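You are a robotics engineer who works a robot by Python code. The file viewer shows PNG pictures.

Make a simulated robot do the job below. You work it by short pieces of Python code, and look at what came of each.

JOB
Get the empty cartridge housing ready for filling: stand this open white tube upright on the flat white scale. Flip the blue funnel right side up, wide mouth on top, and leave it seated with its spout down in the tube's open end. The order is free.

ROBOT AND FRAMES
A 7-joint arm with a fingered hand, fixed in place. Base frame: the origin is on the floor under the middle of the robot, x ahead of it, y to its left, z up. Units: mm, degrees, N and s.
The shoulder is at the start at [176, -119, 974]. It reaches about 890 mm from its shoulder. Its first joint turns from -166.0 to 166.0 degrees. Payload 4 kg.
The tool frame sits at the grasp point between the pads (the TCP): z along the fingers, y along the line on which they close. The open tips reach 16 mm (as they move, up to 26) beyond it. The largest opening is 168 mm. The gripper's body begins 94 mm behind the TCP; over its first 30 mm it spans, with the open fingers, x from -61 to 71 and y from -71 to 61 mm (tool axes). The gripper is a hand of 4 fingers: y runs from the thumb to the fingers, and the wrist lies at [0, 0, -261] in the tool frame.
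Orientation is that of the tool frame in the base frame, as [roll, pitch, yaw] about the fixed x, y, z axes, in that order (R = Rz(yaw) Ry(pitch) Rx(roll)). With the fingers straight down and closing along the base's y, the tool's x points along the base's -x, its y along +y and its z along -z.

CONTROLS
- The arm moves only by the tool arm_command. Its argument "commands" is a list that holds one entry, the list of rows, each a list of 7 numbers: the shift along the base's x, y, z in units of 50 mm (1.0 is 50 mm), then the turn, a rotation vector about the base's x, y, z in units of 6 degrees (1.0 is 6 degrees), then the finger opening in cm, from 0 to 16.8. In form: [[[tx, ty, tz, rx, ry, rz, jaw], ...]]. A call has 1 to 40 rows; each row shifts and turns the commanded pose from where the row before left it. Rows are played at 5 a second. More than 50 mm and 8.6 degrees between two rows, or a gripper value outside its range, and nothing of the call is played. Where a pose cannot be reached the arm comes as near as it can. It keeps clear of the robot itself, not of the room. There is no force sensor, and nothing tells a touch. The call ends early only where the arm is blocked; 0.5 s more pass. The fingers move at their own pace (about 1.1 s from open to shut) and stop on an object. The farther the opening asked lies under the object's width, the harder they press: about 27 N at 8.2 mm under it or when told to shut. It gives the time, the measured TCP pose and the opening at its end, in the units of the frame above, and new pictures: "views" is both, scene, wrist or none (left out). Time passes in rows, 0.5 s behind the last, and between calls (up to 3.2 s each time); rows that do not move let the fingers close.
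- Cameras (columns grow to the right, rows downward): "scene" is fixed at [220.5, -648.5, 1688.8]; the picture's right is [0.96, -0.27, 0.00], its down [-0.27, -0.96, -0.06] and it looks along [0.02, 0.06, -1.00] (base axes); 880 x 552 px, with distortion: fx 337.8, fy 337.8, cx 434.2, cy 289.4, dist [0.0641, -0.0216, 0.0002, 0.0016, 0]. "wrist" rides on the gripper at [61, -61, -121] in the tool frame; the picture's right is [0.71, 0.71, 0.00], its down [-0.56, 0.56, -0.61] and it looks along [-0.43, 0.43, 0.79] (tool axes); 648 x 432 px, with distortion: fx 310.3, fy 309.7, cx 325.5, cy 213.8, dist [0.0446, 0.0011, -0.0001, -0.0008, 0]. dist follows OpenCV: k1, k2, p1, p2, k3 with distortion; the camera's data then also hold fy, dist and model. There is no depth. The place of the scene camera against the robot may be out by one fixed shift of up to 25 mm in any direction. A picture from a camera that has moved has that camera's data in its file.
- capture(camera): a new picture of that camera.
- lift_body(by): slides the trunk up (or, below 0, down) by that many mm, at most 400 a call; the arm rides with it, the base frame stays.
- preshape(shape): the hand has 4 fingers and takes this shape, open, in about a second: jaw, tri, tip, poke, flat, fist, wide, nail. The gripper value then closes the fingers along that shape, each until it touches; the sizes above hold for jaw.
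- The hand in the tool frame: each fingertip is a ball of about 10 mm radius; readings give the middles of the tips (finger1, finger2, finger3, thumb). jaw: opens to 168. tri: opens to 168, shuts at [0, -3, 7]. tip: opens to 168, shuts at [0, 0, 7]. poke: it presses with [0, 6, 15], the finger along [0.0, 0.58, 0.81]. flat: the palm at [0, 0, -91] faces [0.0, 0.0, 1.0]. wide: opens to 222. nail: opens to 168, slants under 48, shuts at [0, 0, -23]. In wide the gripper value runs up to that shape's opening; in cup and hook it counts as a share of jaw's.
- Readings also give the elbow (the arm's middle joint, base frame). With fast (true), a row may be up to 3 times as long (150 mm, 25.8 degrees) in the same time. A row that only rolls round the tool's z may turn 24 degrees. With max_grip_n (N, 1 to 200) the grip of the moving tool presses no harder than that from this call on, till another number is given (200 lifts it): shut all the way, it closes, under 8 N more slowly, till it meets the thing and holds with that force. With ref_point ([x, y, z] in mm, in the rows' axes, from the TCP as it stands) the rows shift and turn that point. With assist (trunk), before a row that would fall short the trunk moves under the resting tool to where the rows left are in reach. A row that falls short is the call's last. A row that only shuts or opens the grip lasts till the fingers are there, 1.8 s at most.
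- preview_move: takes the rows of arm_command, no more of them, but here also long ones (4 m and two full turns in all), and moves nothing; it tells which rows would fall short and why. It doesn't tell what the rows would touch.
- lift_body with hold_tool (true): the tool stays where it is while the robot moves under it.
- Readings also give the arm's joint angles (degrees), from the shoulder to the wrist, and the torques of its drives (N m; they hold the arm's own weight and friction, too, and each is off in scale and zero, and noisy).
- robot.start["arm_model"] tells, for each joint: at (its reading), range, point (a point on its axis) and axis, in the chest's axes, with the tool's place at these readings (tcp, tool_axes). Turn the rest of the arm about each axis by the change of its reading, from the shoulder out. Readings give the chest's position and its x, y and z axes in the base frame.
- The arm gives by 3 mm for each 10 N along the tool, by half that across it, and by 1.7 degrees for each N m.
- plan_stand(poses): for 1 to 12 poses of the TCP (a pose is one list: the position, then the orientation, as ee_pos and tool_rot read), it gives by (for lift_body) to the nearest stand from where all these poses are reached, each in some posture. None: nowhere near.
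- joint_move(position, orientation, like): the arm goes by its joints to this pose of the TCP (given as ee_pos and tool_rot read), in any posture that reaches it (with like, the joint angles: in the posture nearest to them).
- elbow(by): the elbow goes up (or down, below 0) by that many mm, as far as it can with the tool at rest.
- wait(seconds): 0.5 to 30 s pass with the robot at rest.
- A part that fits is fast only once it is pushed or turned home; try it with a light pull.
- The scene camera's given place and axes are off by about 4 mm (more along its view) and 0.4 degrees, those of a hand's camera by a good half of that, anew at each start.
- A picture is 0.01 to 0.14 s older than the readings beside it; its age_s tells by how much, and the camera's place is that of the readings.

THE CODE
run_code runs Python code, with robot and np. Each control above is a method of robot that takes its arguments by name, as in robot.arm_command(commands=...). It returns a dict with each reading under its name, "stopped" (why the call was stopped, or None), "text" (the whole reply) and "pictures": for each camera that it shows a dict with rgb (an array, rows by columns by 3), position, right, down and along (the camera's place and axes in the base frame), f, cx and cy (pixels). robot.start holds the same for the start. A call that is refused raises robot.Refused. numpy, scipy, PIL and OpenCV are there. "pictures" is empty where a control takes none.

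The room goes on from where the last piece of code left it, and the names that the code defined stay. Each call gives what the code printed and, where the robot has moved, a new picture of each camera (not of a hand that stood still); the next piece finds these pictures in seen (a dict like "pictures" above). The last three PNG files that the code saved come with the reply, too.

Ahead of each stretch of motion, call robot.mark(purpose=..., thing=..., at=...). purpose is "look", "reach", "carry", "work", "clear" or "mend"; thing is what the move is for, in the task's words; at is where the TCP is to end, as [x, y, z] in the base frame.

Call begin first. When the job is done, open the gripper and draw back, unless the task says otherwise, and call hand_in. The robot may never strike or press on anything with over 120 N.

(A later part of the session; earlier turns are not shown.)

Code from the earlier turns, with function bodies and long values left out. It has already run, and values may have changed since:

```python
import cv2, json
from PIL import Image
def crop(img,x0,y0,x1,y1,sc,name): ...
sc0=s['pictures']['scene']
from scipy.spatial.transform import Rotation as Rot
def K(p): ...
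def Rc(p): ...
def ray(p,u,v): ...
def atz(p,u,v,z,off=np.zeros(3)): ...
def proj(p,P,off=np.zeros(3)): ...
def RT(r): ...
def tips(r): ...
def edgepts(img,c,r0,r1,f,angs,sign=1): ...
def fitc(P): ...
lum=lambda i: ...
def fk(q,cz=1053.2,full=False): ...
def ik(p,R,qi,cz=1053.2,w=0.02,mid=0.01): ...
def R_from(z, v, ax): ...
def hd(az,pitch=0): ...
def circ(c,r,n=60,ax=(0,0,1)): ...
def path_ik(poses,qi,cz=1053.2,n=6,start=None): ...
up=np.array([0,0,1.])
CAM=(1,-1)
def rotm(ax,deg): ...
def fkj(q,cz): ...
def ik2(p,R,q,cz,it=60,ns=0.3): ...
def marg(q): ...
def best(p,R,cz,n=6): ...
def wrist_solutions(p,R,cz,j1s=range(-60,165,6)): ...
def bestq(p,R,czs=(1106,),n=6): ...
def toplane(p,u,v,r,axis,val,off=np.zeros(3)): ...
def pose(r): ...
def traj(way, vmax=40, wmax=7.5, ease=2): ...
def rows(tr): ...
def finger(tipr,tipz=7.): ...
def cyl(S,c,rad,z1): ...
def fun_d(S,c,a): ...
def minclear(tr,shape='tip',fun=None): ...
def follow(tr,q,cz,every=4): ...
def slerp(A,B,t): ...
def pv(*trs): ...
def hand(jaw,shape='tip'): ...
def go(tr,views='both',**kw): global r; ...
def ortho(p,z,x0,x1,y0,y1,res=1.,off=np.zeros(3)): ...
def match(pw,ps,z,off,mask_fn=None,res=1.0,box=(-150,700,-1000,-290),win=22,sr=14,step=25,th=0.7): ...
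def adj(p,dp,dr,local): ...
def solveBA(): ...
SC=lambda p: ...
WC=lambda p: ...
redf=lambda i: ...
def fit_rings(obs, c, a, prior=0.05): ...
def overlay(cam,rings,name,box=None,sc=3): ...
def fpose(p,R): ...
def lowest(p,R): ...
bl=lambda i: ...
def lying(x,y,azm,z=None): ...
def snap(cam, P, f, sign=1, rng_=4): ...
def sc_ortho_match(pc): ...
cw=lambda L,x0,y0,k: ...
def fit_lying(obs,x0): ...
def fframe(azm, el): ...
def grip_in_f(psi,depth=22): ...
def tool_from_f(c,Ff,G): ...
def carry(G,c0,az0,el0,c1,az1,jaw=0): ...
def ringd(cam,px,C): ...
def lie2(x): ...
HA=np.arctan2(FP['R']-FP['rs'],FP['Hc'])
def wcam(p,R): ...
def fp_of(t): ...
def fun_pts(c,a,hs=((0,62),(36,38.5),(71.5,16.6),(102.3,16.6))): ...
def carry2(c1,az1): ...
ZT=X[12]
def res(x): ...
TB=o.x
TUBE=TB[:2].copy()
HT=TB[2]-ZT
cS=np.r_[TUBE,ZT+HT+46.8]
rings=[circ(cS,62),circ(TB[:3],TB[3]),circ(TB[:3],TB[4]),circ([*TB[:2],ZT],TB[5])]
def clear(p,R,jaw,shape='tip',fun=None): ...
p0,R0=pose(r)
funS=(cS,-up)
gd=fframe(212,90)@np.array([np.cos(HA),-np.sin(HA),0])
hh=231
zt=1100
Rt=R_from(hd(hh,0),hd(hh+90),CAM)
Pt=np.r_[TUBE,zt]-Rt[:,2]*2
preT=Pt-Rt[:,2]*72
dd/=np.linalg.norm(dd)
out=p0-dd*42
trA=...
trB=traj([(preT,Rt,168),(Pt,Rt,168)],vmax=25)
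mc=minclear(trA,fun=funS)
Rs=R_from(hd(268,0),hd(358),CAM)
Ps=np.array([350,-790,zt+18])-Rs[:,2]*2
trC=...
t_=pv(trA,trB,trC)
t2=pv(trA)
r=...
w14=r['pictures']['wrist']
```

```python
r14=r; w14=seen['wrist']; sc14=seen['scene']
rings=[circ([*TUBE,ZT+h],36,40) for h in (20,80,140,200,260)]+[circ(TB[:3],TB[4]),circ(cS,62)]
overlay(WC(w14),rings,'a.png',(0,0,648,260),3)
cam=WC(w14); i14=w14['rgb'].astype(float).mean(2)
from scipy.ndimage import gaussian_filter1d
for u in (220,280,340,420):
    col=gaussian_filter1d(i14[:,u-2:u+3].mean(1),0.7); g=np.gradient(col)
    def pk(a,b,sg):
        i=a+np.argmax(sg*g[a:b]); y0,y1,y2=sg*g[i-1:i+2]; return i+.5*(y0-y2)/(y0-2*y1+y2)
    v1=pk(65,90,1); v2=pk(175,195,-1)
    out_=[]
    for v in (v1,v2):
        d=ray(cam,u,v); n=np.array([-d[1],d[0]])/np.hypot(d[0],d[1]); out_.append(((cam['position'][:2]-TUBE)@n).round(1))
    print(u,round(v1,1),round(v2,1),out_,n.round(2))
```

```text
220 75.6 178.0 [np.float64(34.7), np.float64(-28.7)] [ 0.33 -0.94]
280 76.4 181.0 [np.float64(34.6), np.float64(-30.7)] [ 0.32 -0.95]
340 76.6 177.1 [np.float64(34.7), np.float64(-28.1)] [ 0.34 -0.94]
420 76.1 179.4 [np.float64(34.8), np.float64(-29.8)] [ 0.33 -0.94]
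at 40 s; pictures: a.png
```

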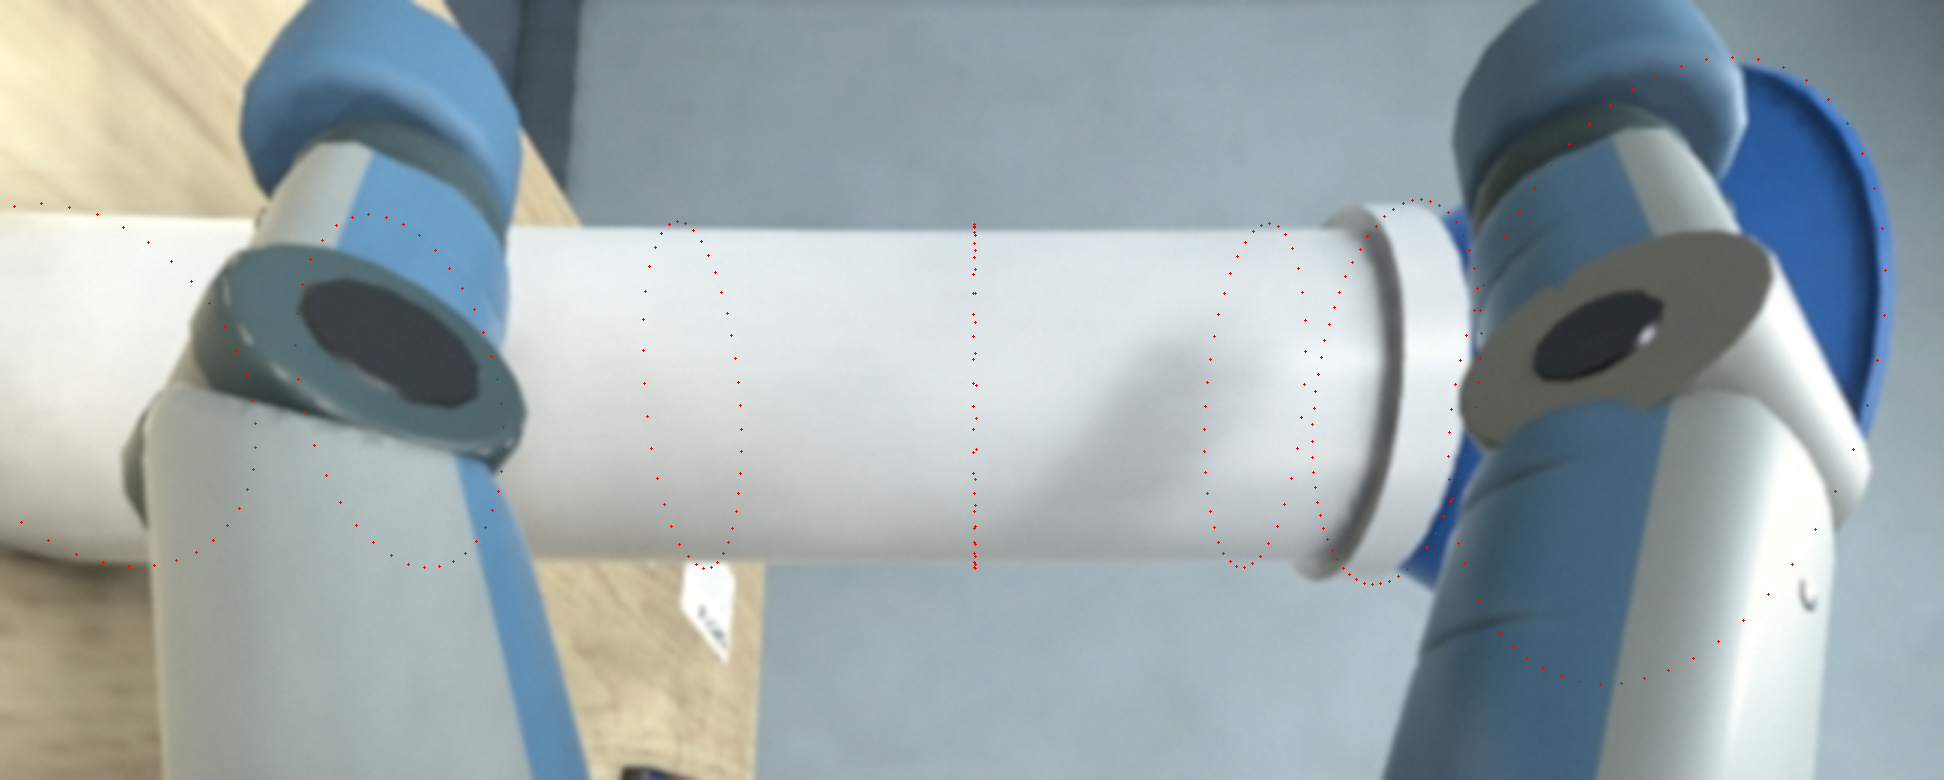

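```python
p0,R0=pose(r)
trB=traj([(p0,R0,168),(Pt,Rt,150)],vmax=22)
print(len(trB),minclear(trB,'jaw',funS),pv(trB))
robot.mark(purpose="reach",thing="white tube",at=Pt.round().tolist())
go(trB)
overlay(WC(r['pictures']['wrist']),rings,'a.png',(0,0,648,432),2)
p,R=pose(r); print((np.r_[TUBE,p[2]]-p)@R)
```

```text
7 {'table': (121, 0), 'tube': (12, 6), 'jug': (52, 0), 'box': (288, 0), 'funnel': (28, 5)} every row is in reach

time: 41.3
ee_pos: [30.4, -777.9, 1100.7]
tool_rot: [90.6, -44.9, -39.6]
gripper_width: 151.1
shape: jaw
fingertips: [[76.1, -0.5, 9.2], [0.5, 76.0, 9.5], [-75.8, -0.1, 8.9], [-0.3, -81.8, 8.5]]
joint angles: [30.4, 53.9, 60.6, 60.0, 49.1, -20.8, 67.7]
joint torques: [-0.98, 0.63, -20.91, -7.79, 0.89, -1.63, 0.18]
elbow: [226.0, -329.9, 1204.8]
joints allow a turn about the tool's z of: [120.0, -250.0]
trunk travel left (down, up): [-589.0, 1.0]
chest position: [0.4, 0.4, 1106.3]
chest axes: [[1.0, 0.0, -0.0001], [0.0, 1.0, 0.0001], [0.0001, -0.0001, 1.0]]
err [ 0.4 -2.7  0.7] [ 0.4 -0.2 -0.2]
[-1.41421977  1.41091553  0.14766999]
at 41 s; pictures: scene, wrist, a.png
```

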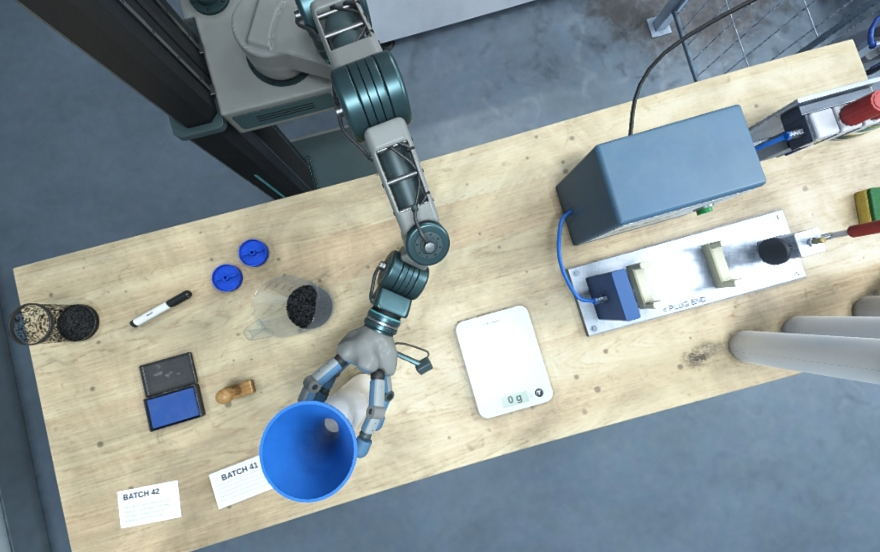

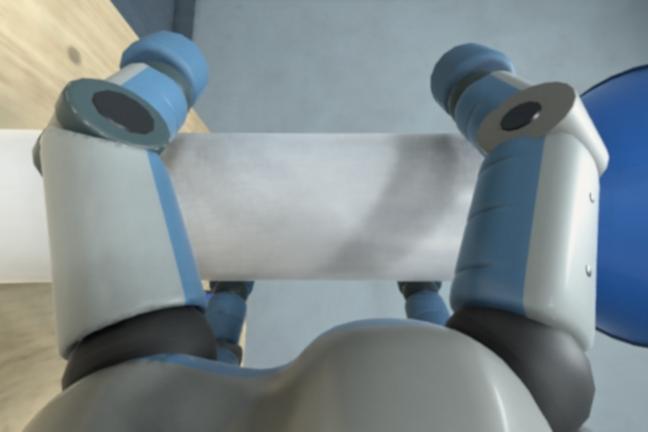

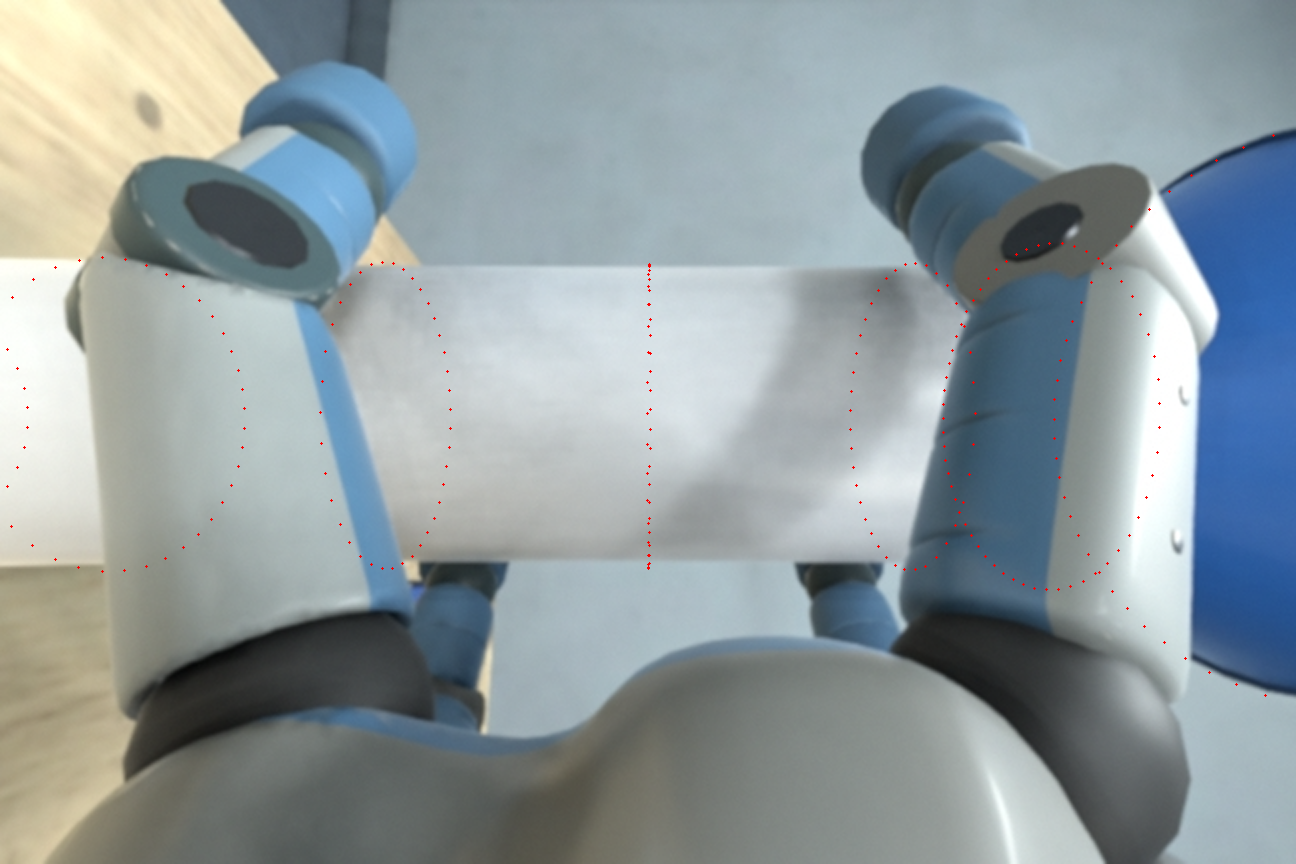

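```python
r15=r
go([[0.]*7],max_grip_n=20)
rings=[circ([*TUBE,ZT+h],35,40) for h in (20,80,140,200,260)]+[circ(TB[:3],TB[4]),circ(cS,62)]
overlay(WC(r['pictures']['wrist']),rings,'a.png',(0,0,648,432),2); overlay(SC(r['pictures']['scene']),rings[-1:],'b.png',(220,320,440,530),5)
```

```text
time: 43.6
ee_pos: [30.2, -777.8, 1100.8]
tool_rot: [90.4, -45.1, -39.7]
gripper_width: 100.0
shape: jaw
fingertips: [[58.9, 0.2, 6.8], [0.0, 62.1, 7.4], [-61.6, 0.8, 6.7], [0.1, -57.9, 7.2]]
joint angles: [30.3, 54.0, 60.6, 60.1, 49.1, -20.8, 67.8]
joint torques: [-0.97, 0.16, -20.87, -7.83, 0.92, -1.52, 0.05]
elbow: [226.0, -329.9, 1204.8]
joints allow a turn about the tool's z of: [120.0, -250.0]
trunk travel left (down, up): [-589.0, 1.0]
chest position: [0.3, 0.4, 1106.3]
chest axes: [[1.0, 0.0, 0.0], [0.0, 1.0, 0.0001], [0.0, -0.0001, 1.0]]
at 44 s; pictures: scene, wrist, a.png, b.png
```

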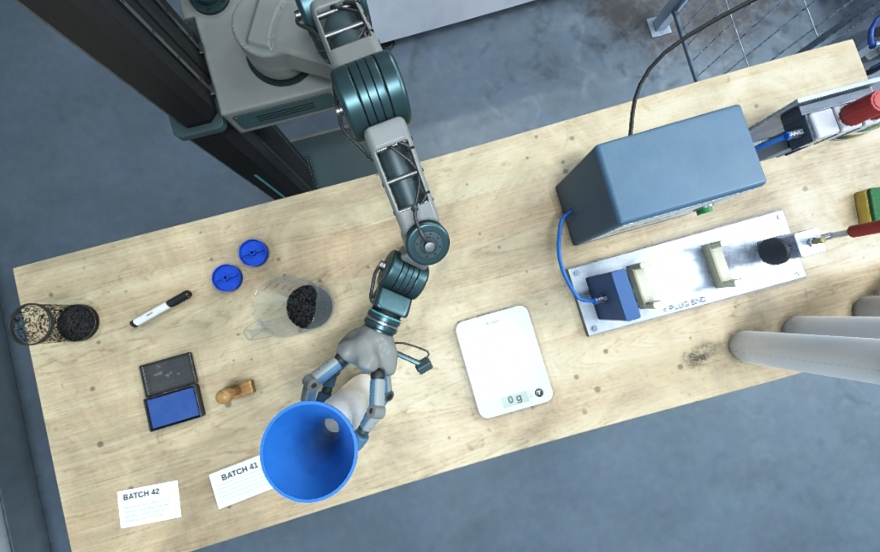

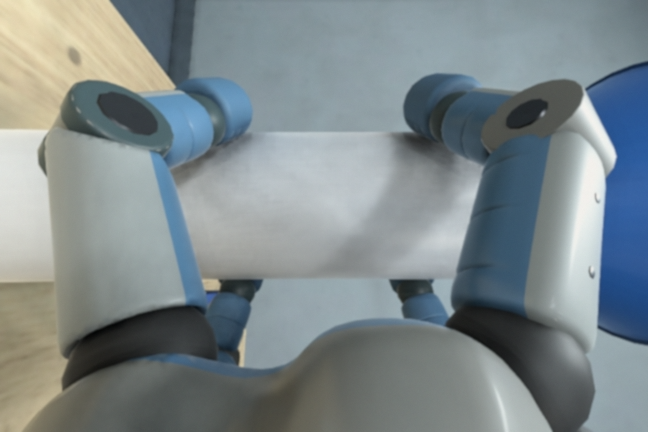

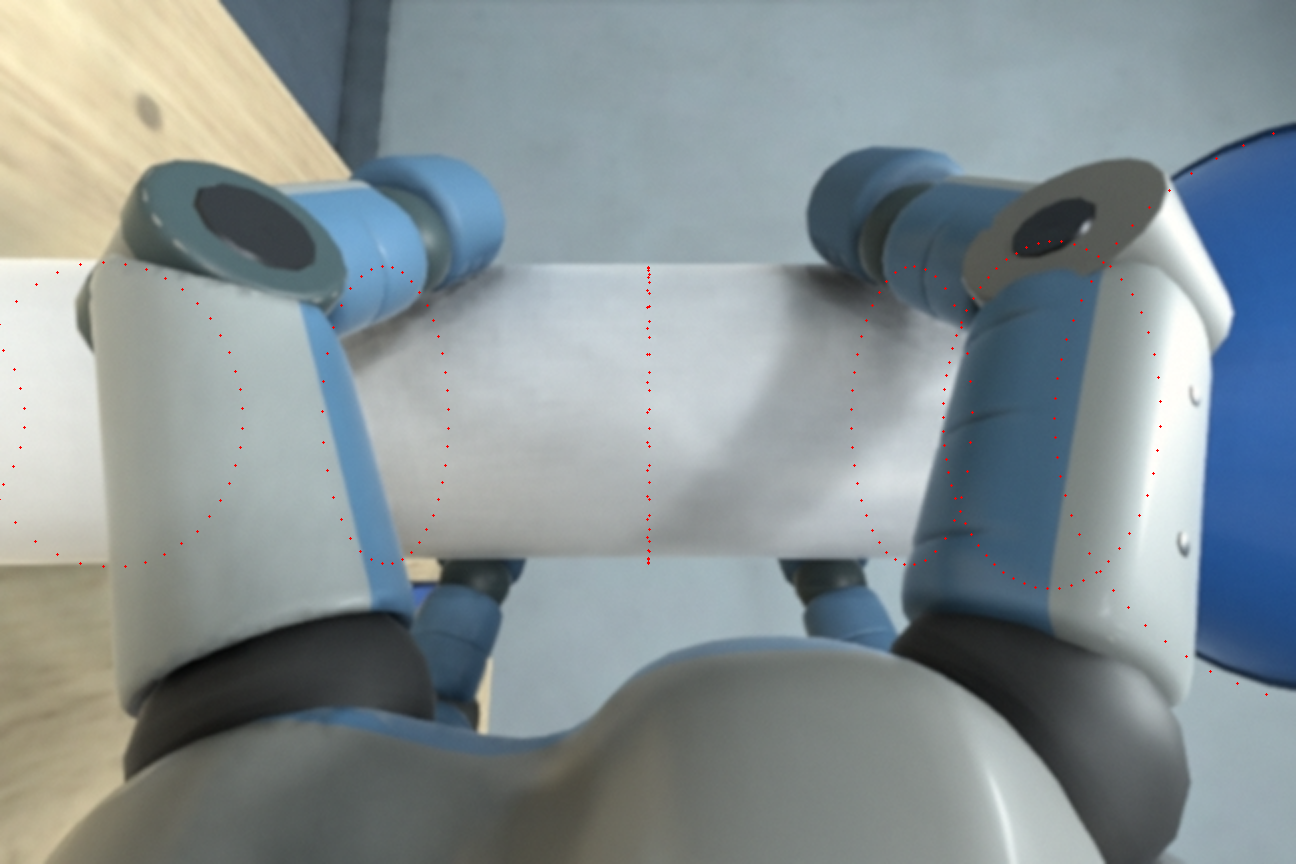

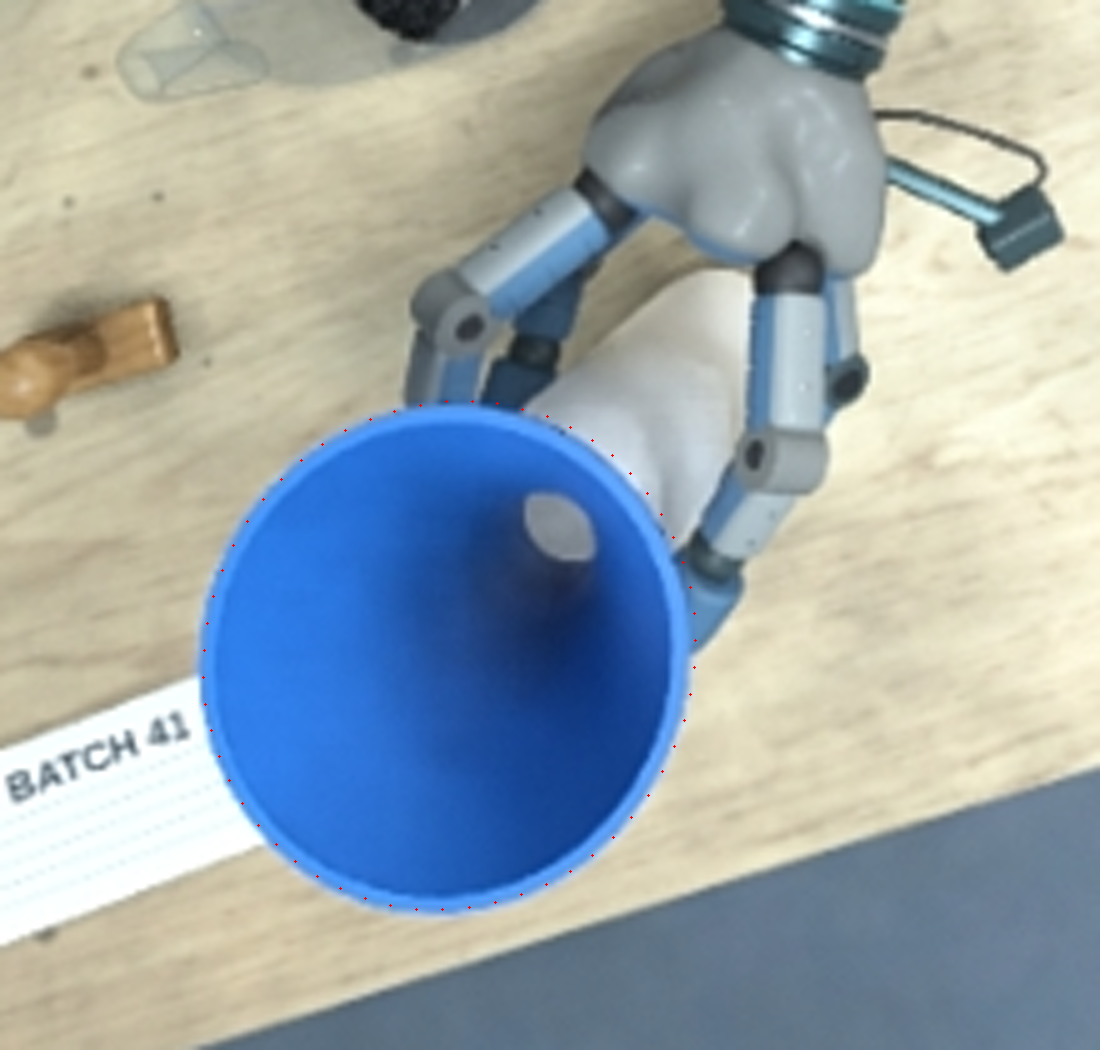

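```python
r16=r; w16=r['pictures']['wrist']; sc16=r['pictures']['scene']
p0,R0=pose(r); relT=(np.r_[TUBE,ZT]-p0)@R0; upT=up@R0
SCL=np.array([350,-793.]); ZS=ZT+18
def tpose(xy,z,dyaw):
    R=Rot.from_euler('z',dyaw,degrees=True).as_matrix()@R0; return np.r_[xy,z]-R@relT,R
way=[(p0,R0,0),(*tpose(TUBE+[3,0],ZT+24,0.5),0),(*tpose(TUBE+(SCL-TUBE)*.3,ZT+48,12),0),(*tpose(TUBE+(SCL-TUBE)*.8,ZT+48,32),0),(*tpose(SCL,ZS+11,39),0)]
trC=traj(way,vmax=27,wmax=4,ease=4)
print(len(trC),[(np.round((t[0]+t[1]@relT)[[0,2]]-[0,ZT])).tolist() for t in trC],{k:v for k,v in minclear([(a,b,100) for a,b,_ in trC],'jaw').items() if k!='tube'})
t_=pv(trC); print(t_)
if 'every row' in t_:
    robot.mark(purpose="carry",thing="white tube",at=tpose(SCL,ZS,39)[0].round().tolist())
    go(trC,max_grip_n=20)
    p,R=pose(r); b=p+R@relT; u=R@upT; print(b,u)
    rings=[circ(b+u*h,35,40,u) for h in (20,80,140,200,260)]+[circ(b+u*(HT+46.8),62,60,u)]
    overlay(WC(r['pictures']['wrist']),rings,'a.png',(0,0,648,432),2); overlay(SC(r['pictures']['scene']),rings[:1]+rings[-1:],'b.png',(420,260,660,490),5)
```

```text
19 [[29.0, 0.0], [29.0, 5.0], [30.0, 15.0], [35.0, 29.0], [53.0, 37.0], [78.0, 43.0], [102.0, 47.0], [127.0, 48.0], [152.0, 48.0], [177.0, 48.0], [203.0, 48.0], [228.0, 48.0], [253.0, 48.0], [278.0, 48.0], [303.0, 46.0], [322.0, 40.0], [336.0, 35.0], [345.0, 31.0], [350.0, 29.0]] {'table': (134, 0), 'jug': (74, 0), 'box': (156, 18)}
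every row is in reach

time: 47.7
ee_pos: [351.8, -794.0, 1130.2]
tool_rot: [90.5, -45.0, -0.6]
gripper_width: 92.1
shape: jaw
fingertips: [[54.0, 0.3, 6.7], [-0.1, 58.7, 6.8], [-59.1, 0.3, 7.0], [-0.3, -54.0, 6.6]]
joint angles: [22.0, 48.0, 51.7, 68.2, 23.0, -27.6, 56.2]
joint torques: [-0.73, 0.44, -21.95, -9.41, 0.47, -1.99, 0.07]
elbow: [291.1, -276.5, 1243.3]
joints allow a turn about the tool's z of: [120.0, -240.0]
trunk travel left (down, up): [-589.0, 1.0]
chest position: [0.4, 0.2, 1106.2]
chest axes: [[1.0, 0.0, -0.0001], [0.0, 1.0, 0.0002], [0.0001, -0.0002, 1.0]]
err [ 0.  -1.1  0.4] [0.1 0.1 0.2]
[ 349.67161727 -793.84698224  928.87884637] [ 0.00173309 -0.00125019  0.99999772]
at 48 s; pictures: scene, wrist, a.png, b.png
```

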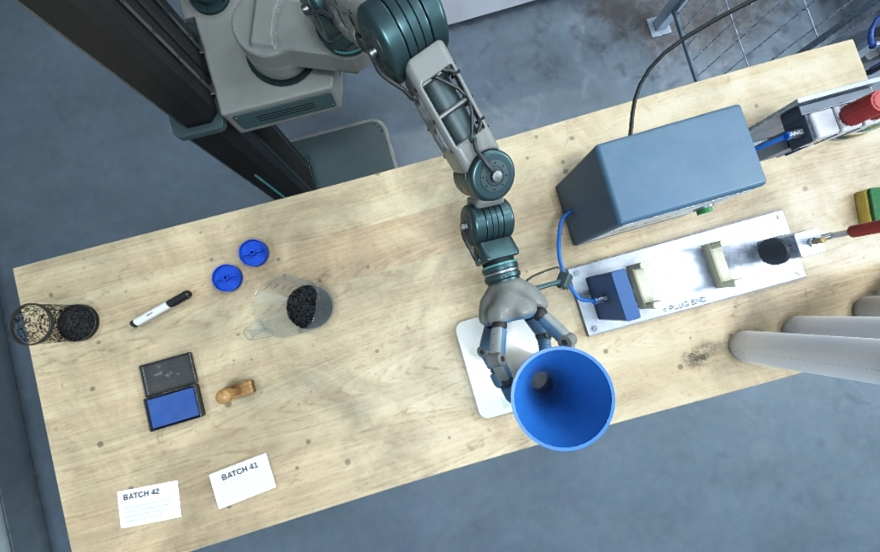

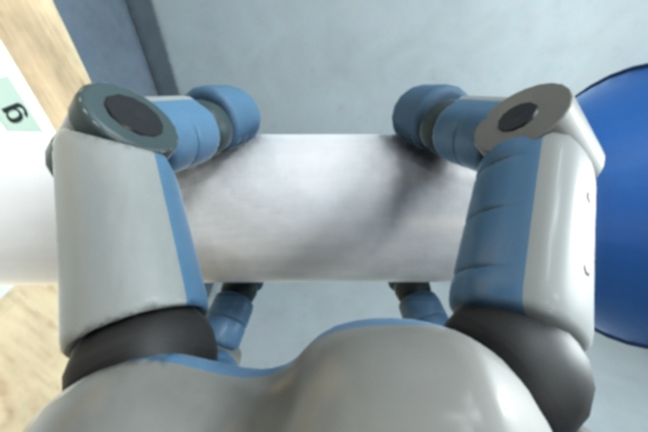

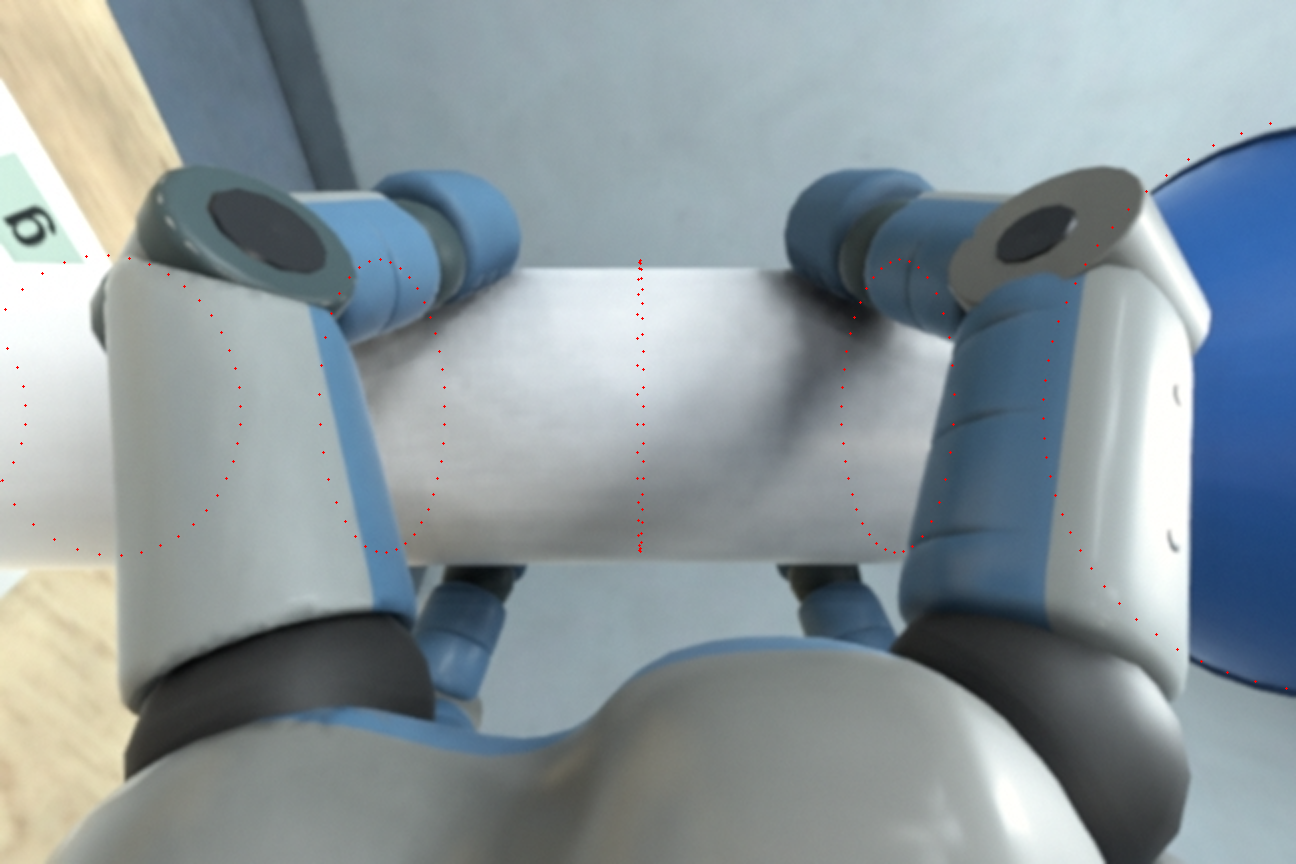

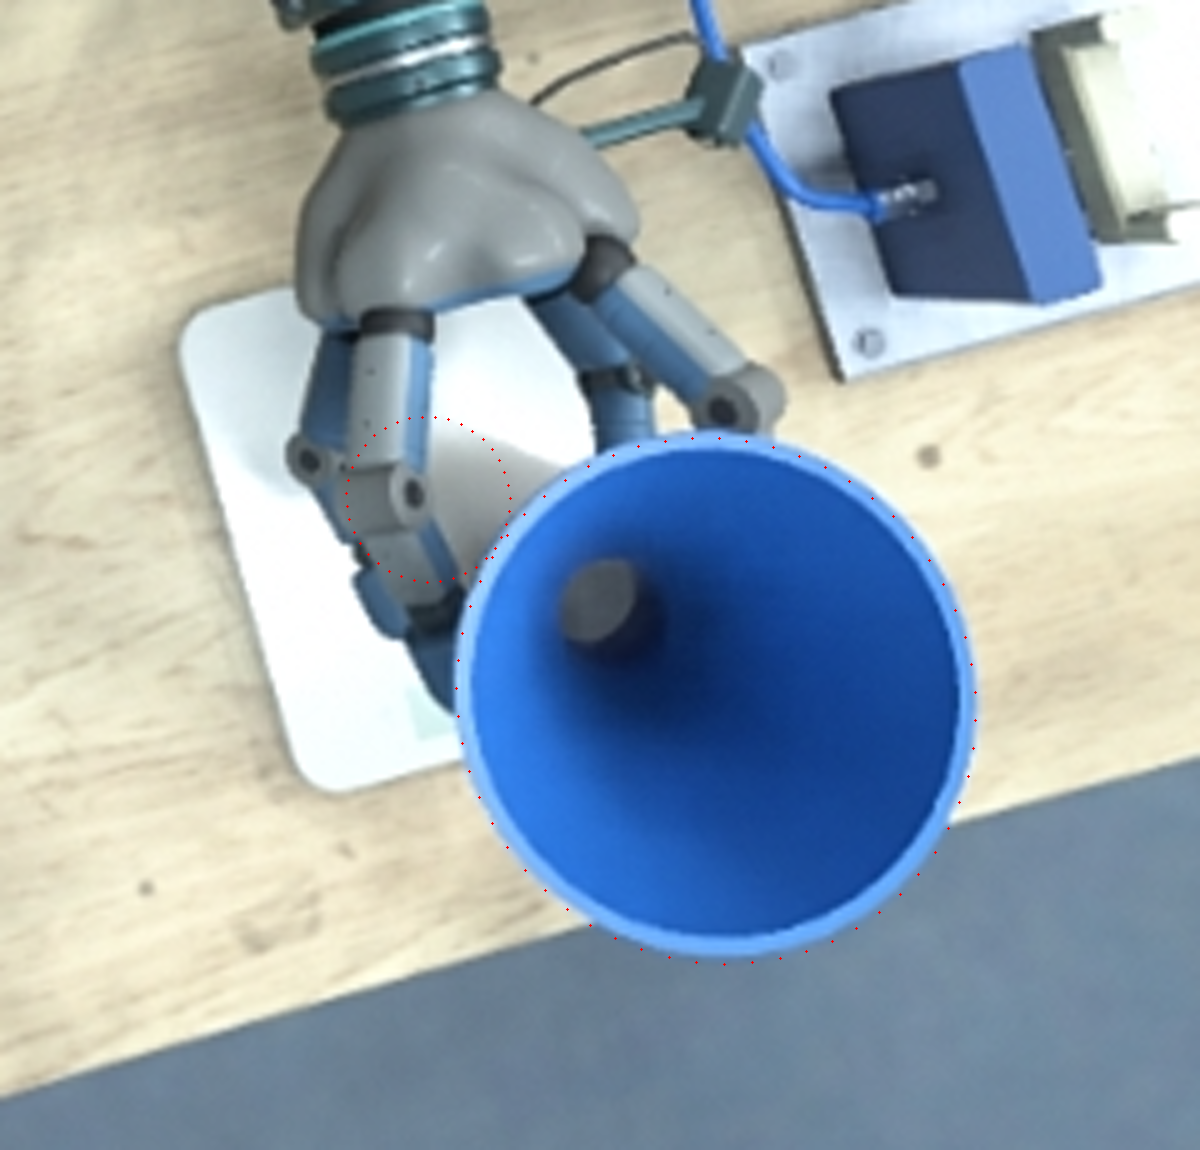

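```python
r17=r; w17=r['pictures']['wrist']; sc17=r['pictures']['scene']
p0,R0=pose(r); b=p0+R0@relT
P1=p0+[0,0,ZS-0.8-b[2]]
tr=traj([(p0,R0,0),(P1,R0,0)],vmax=4,ease=2); print(len(tr),P1-p0)
robot.mark(purpose="carry",thing="white tube",at=P1.round().tolist())
go(tr,max_grip_n=20)
w18=r['pictures']['wrist']
Image.fromarray(np.vstack([cv2.resize(w17['rgb'][30:370],None,fx=2,fy=2),cv2.resize(w18['rgb'][30:370],None,fx=2,fy=2)])).save('a.png')
for w in (w16,w17,w18):
    im=w['rgb'].astype(float); bl_=im[...,2]-im[...,0]
    print([round(float(np.argmax(np.gradient(gaussian_filter1d(bl_[40:120,u],1)))+40),1) for u in (600,620,640)],[int(np.argmin(np.gradient(gaussian_filter1d(bl_[300:380,u],1)))+300) for u in (610,625,640)])
```

```text
7 [  0.           0.         -12.20342031]
time: 49.4
ee_pos: [353.1, -792.3, 1118.8]
tool_rot: [90.4, -45.1, -0.5]
gripper_width: 92.1
shape: jaw
fingertips: [[54.0, 0.3, 6.7], [-0.1, 58.7, 6.8], [-59.1, 0.3, 7.0], [0.2, -52.7, 6.0]]
joint angles: [22.0, 48.0, 53.1, 68.2, 23.3, -28.9, 56.9]
joint torques: [-0.91, 0.03, -19.26, -7.73, 0.33, -1.12, 0.09]
elbow: [291.5, -279.9, 1234.1]
joints allow a turn about the tool's z of: [120.0, -240.0]
trunk travel left (down, up): [-589.0, 1.0]
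chest position: [0.2, 0.6, 1106.3]
chest axes: [[1.0, 0.0, 0.0001], [0.0, 1.0, -0.0001], [-0.0001, 0.0001, 1.0]]
err [1.3 1.7 0.8] [-0.1 -0.1  0. ]
[81.0, 72.0, 64.0] [331, 336, 340]
[82.0, 74.0, 69.0] [336, 342, 345]
[82.0, 74.0, 69.0] [335, 342, 346]
at 49 s; pictures: scene, wrist, a.png
```

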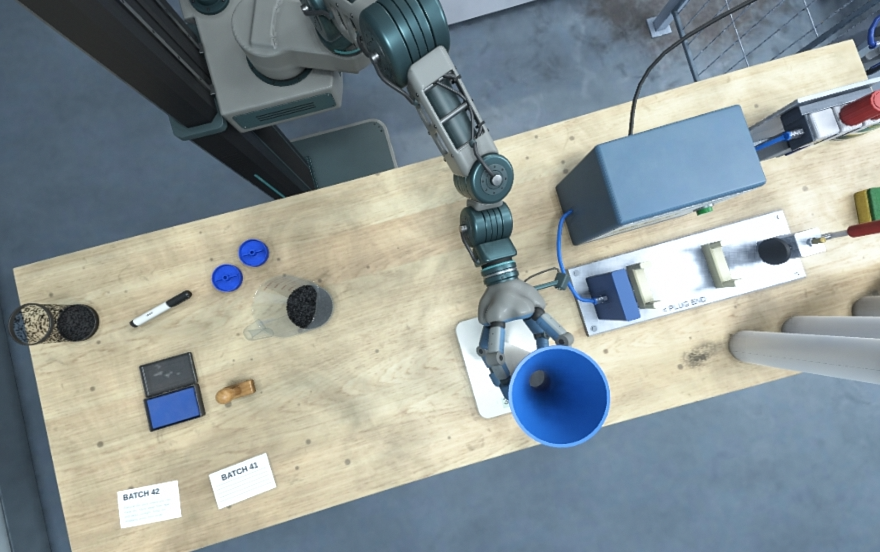

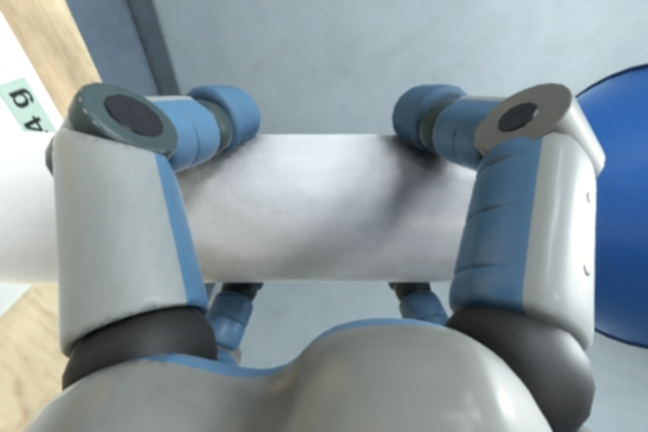

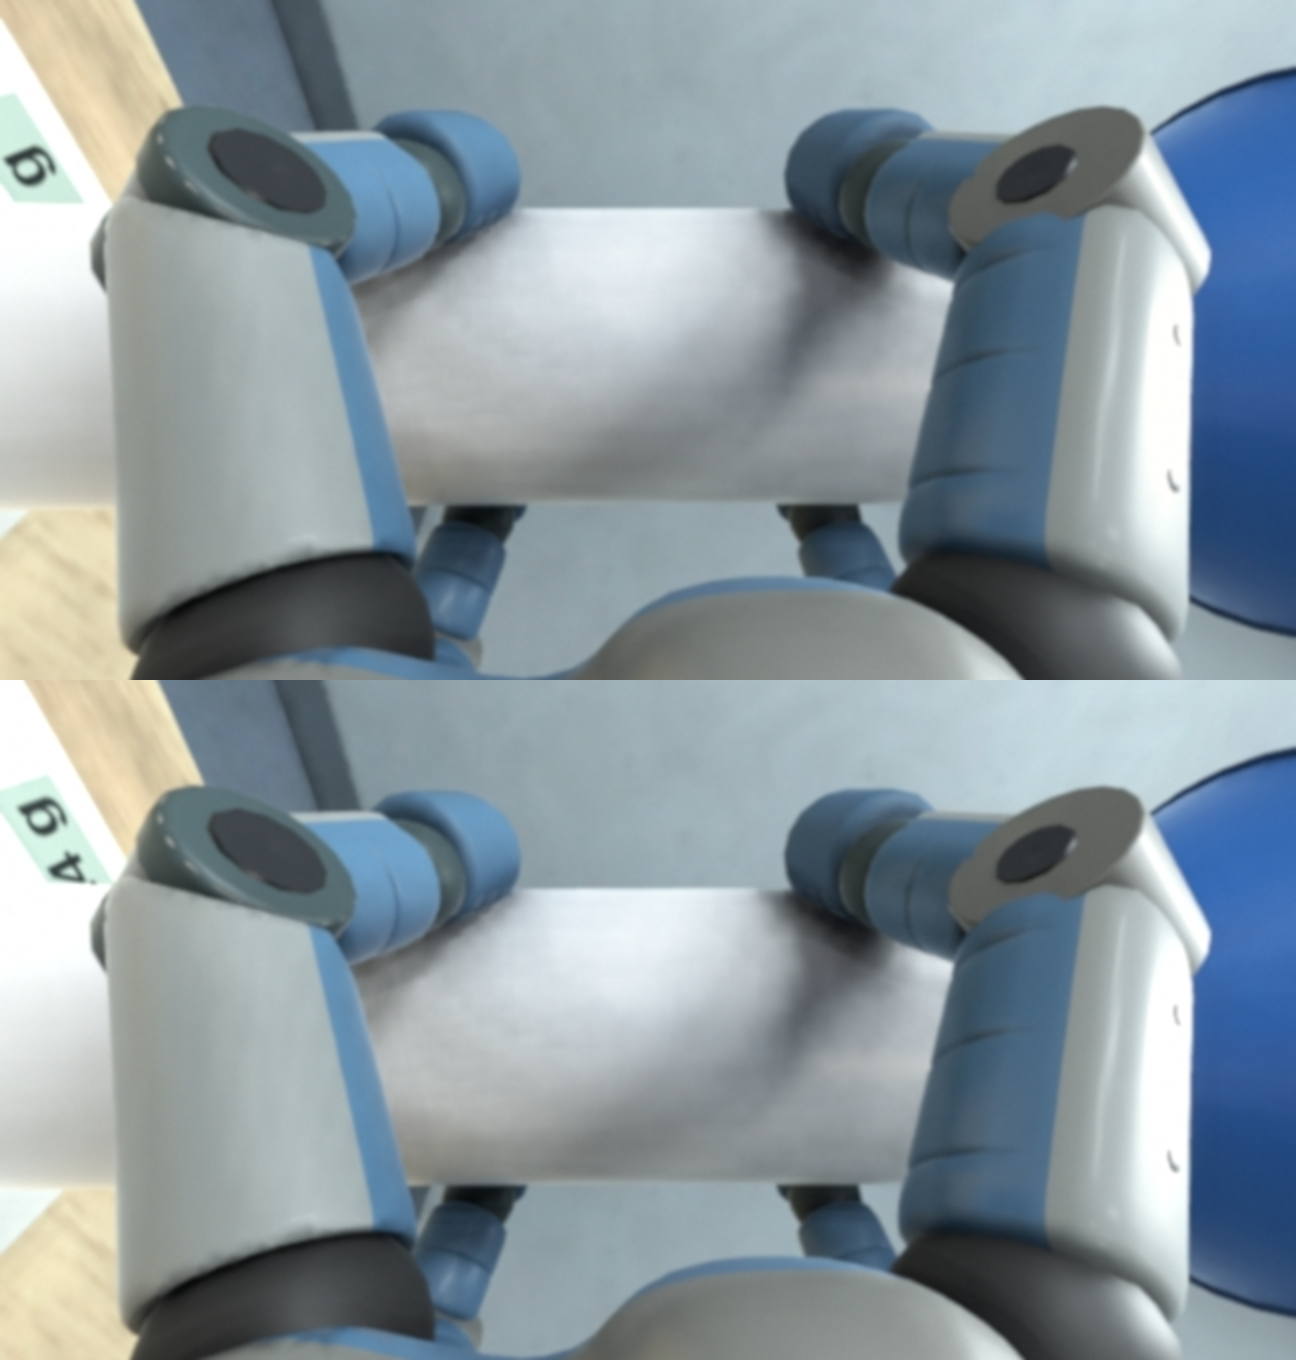

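```python
p0,R0=pose(r); P1=p0-R0[:,2]*165
tr=traj([(p0,R0,168),(P1,R0,168)],vmax=32,ease=3); t_=pv(tr); print(len(tr),t_)
if 'every row' in t_:
    robot.mark(purpose="clear",thing="white tube",at=P1.round().tolist())
    go([[0.]*6+[j] for j in (11.0,13.0,15.5,16.8,16.8)]+rows(tr))
    wz=r['pictures']['wrist']; sz=r['pictures']['scene']
    b=np.array([350.5,-790,ZS])
    rings=[circ(b+up*h,35,40) for h in (20,100,180,260)]+[circ(b+up*HT,40),circ(b+up*(HT+46.8),62)]
    overlay(WC(wz),rings,'a.png',(0,0,648,300),3); overlay(SC(sz),rings[:1]+rings[-1:],'b.png',(420,260,660,490),5)
```

```text
10 every row is in reach

time: 54.3
ee_pos: [352.8, -626.6, 1118.4]
tool_rot: [90.3, -45.0, -0.5]
gripper_width: 167.9
shape: jaw
fingertips: [[93.6, -0.2, 6.8], [0.3, 94.6, 7.4], [-92.0, -0.4, 7.3], [-0.7, -95.1, 7.0]]
joint angles: [-3.6, 68.6, 36.3, 101.0, 34.6, -41.4, 69.7]
joint torques: [-0.84, 0.49, -17.13, -7.35, 1.03, -1.36, 0.15]
elbow: [305.0, -156.1, 1296.5]
joints allow a turn about the tool's z of: [110.0, -270.0]
trunk travel left (down, up): [-589.0, 1.0]
chest position: [0.4, 0.3, 1106.3]
chest axes: [[1.0, 0.0, -0.0001], [0.0, 1.0, 0.0002], [0.0001, -0.0002, 1.0]]
at 54 s; pictures: scene, wrist, a.png, b.png
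```

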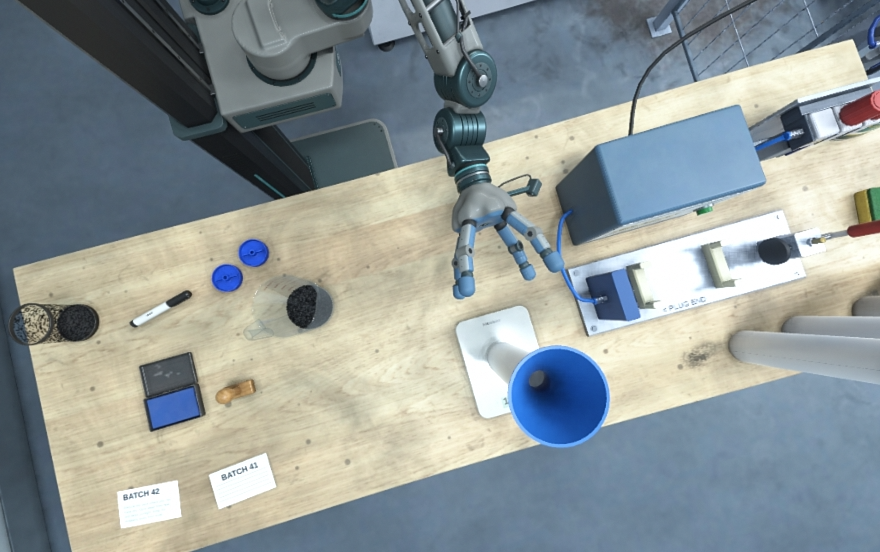

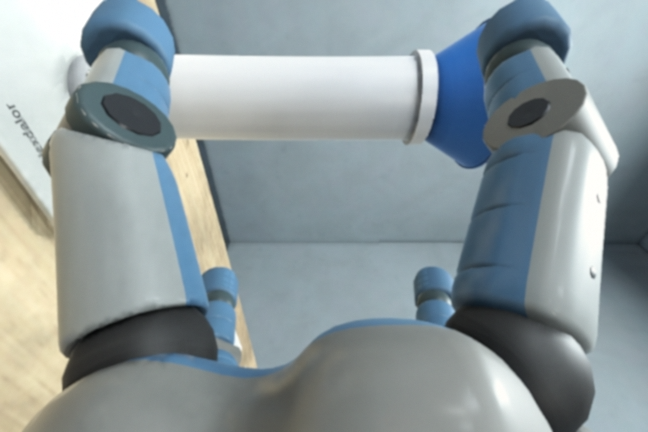

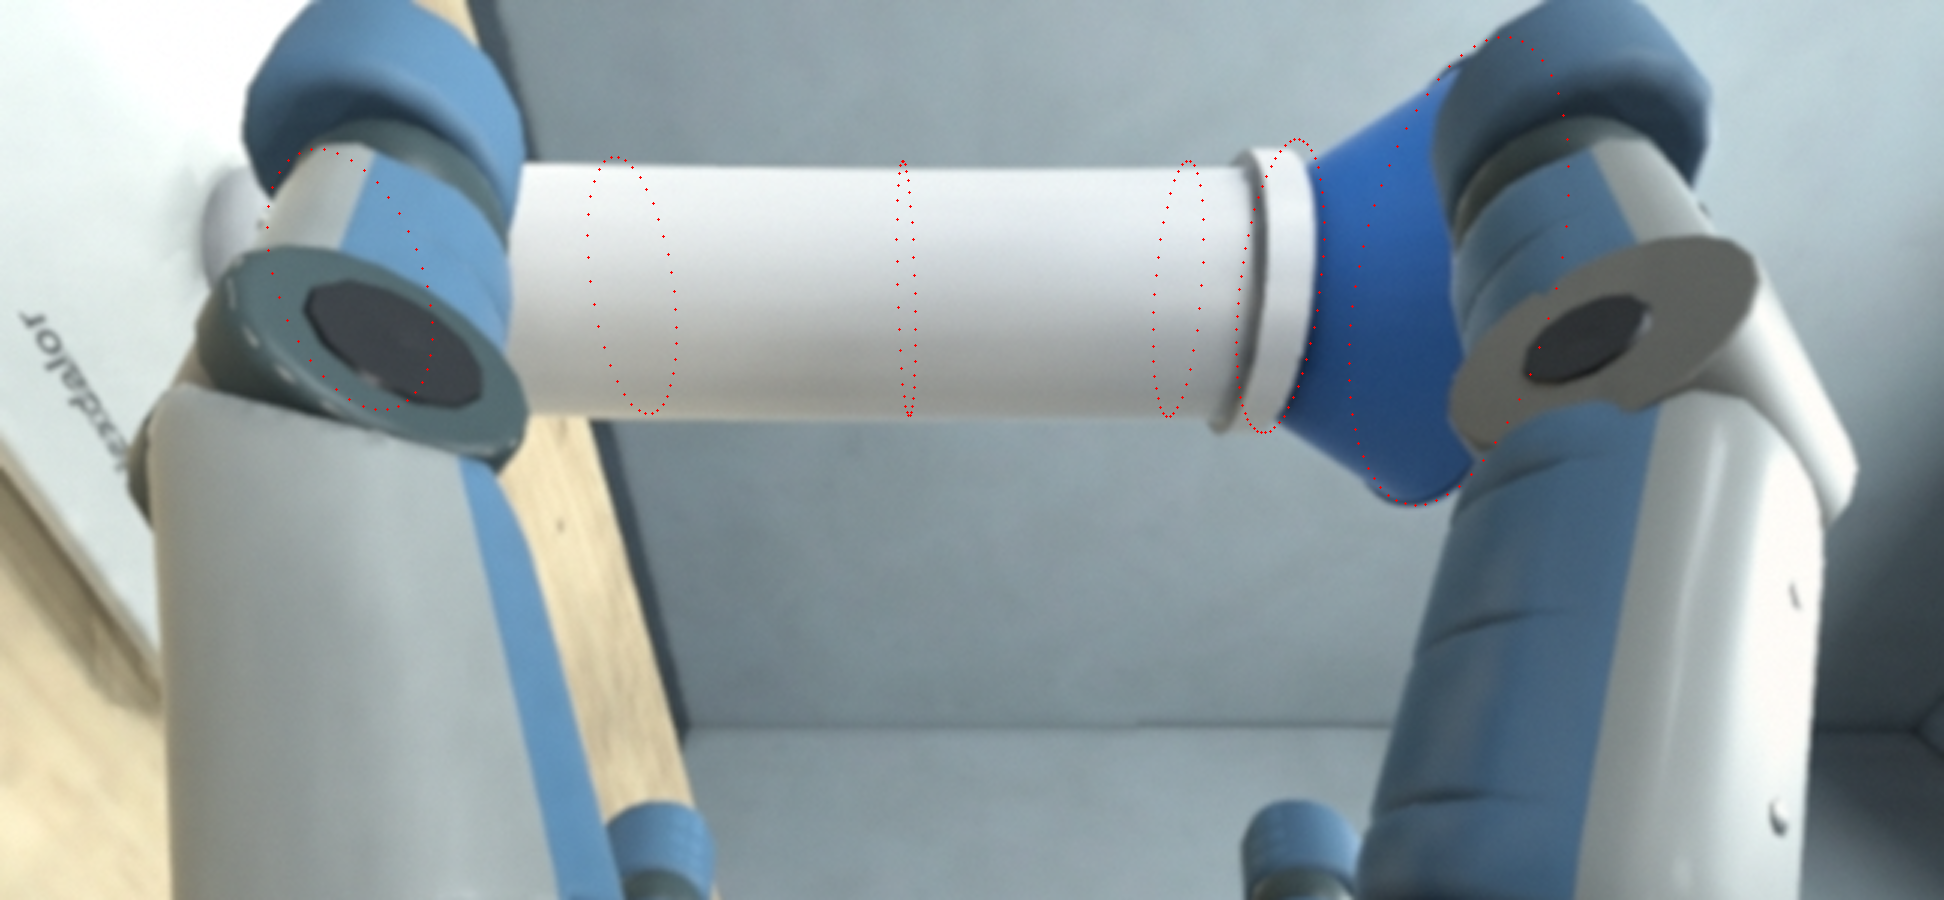

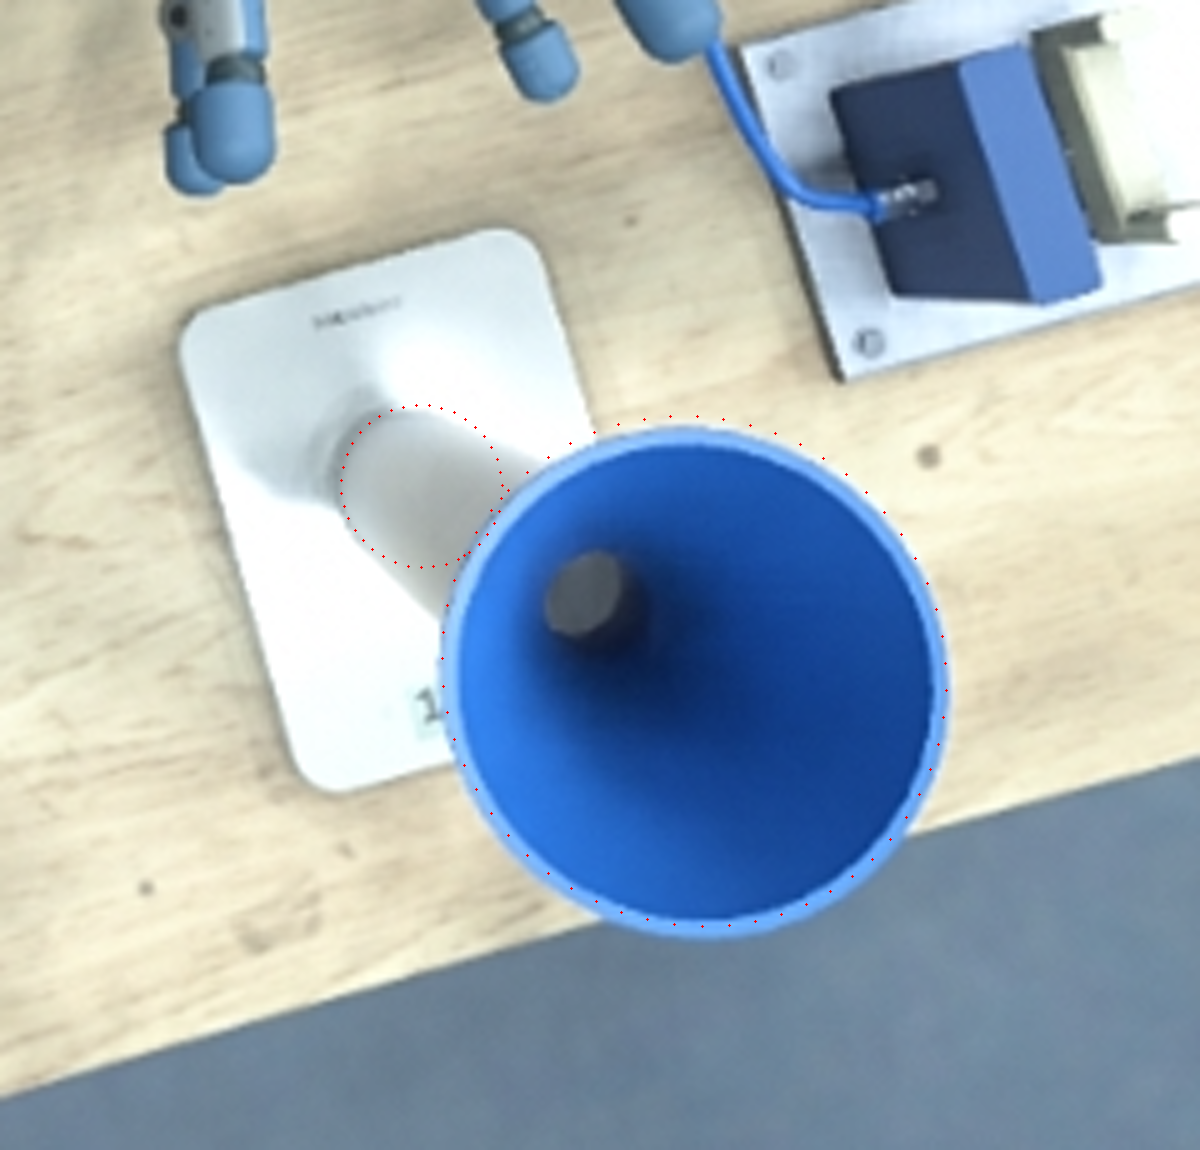

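```python
sf=robot.capture(camera='scene')['pictures']['scene']
print('change at tube',np.abs(sf['rgb'].astype(int)-sz['rgb'])[320:450,480:615].mean())
A=sc0['rgb'].astype(float); B=sf['rgb'].astype(float); B*=np.median(A[200:500,50:250])/np.median(B[200:500,50:250])
Image.fromarray(np.clip(np.abs(A-B)*3,0,255).astype(np.uint8)).resize((1320,828)).save('a.png')
```

```text
change at tube 0.7761253561253562
at 54 s; pictures: a.png
```

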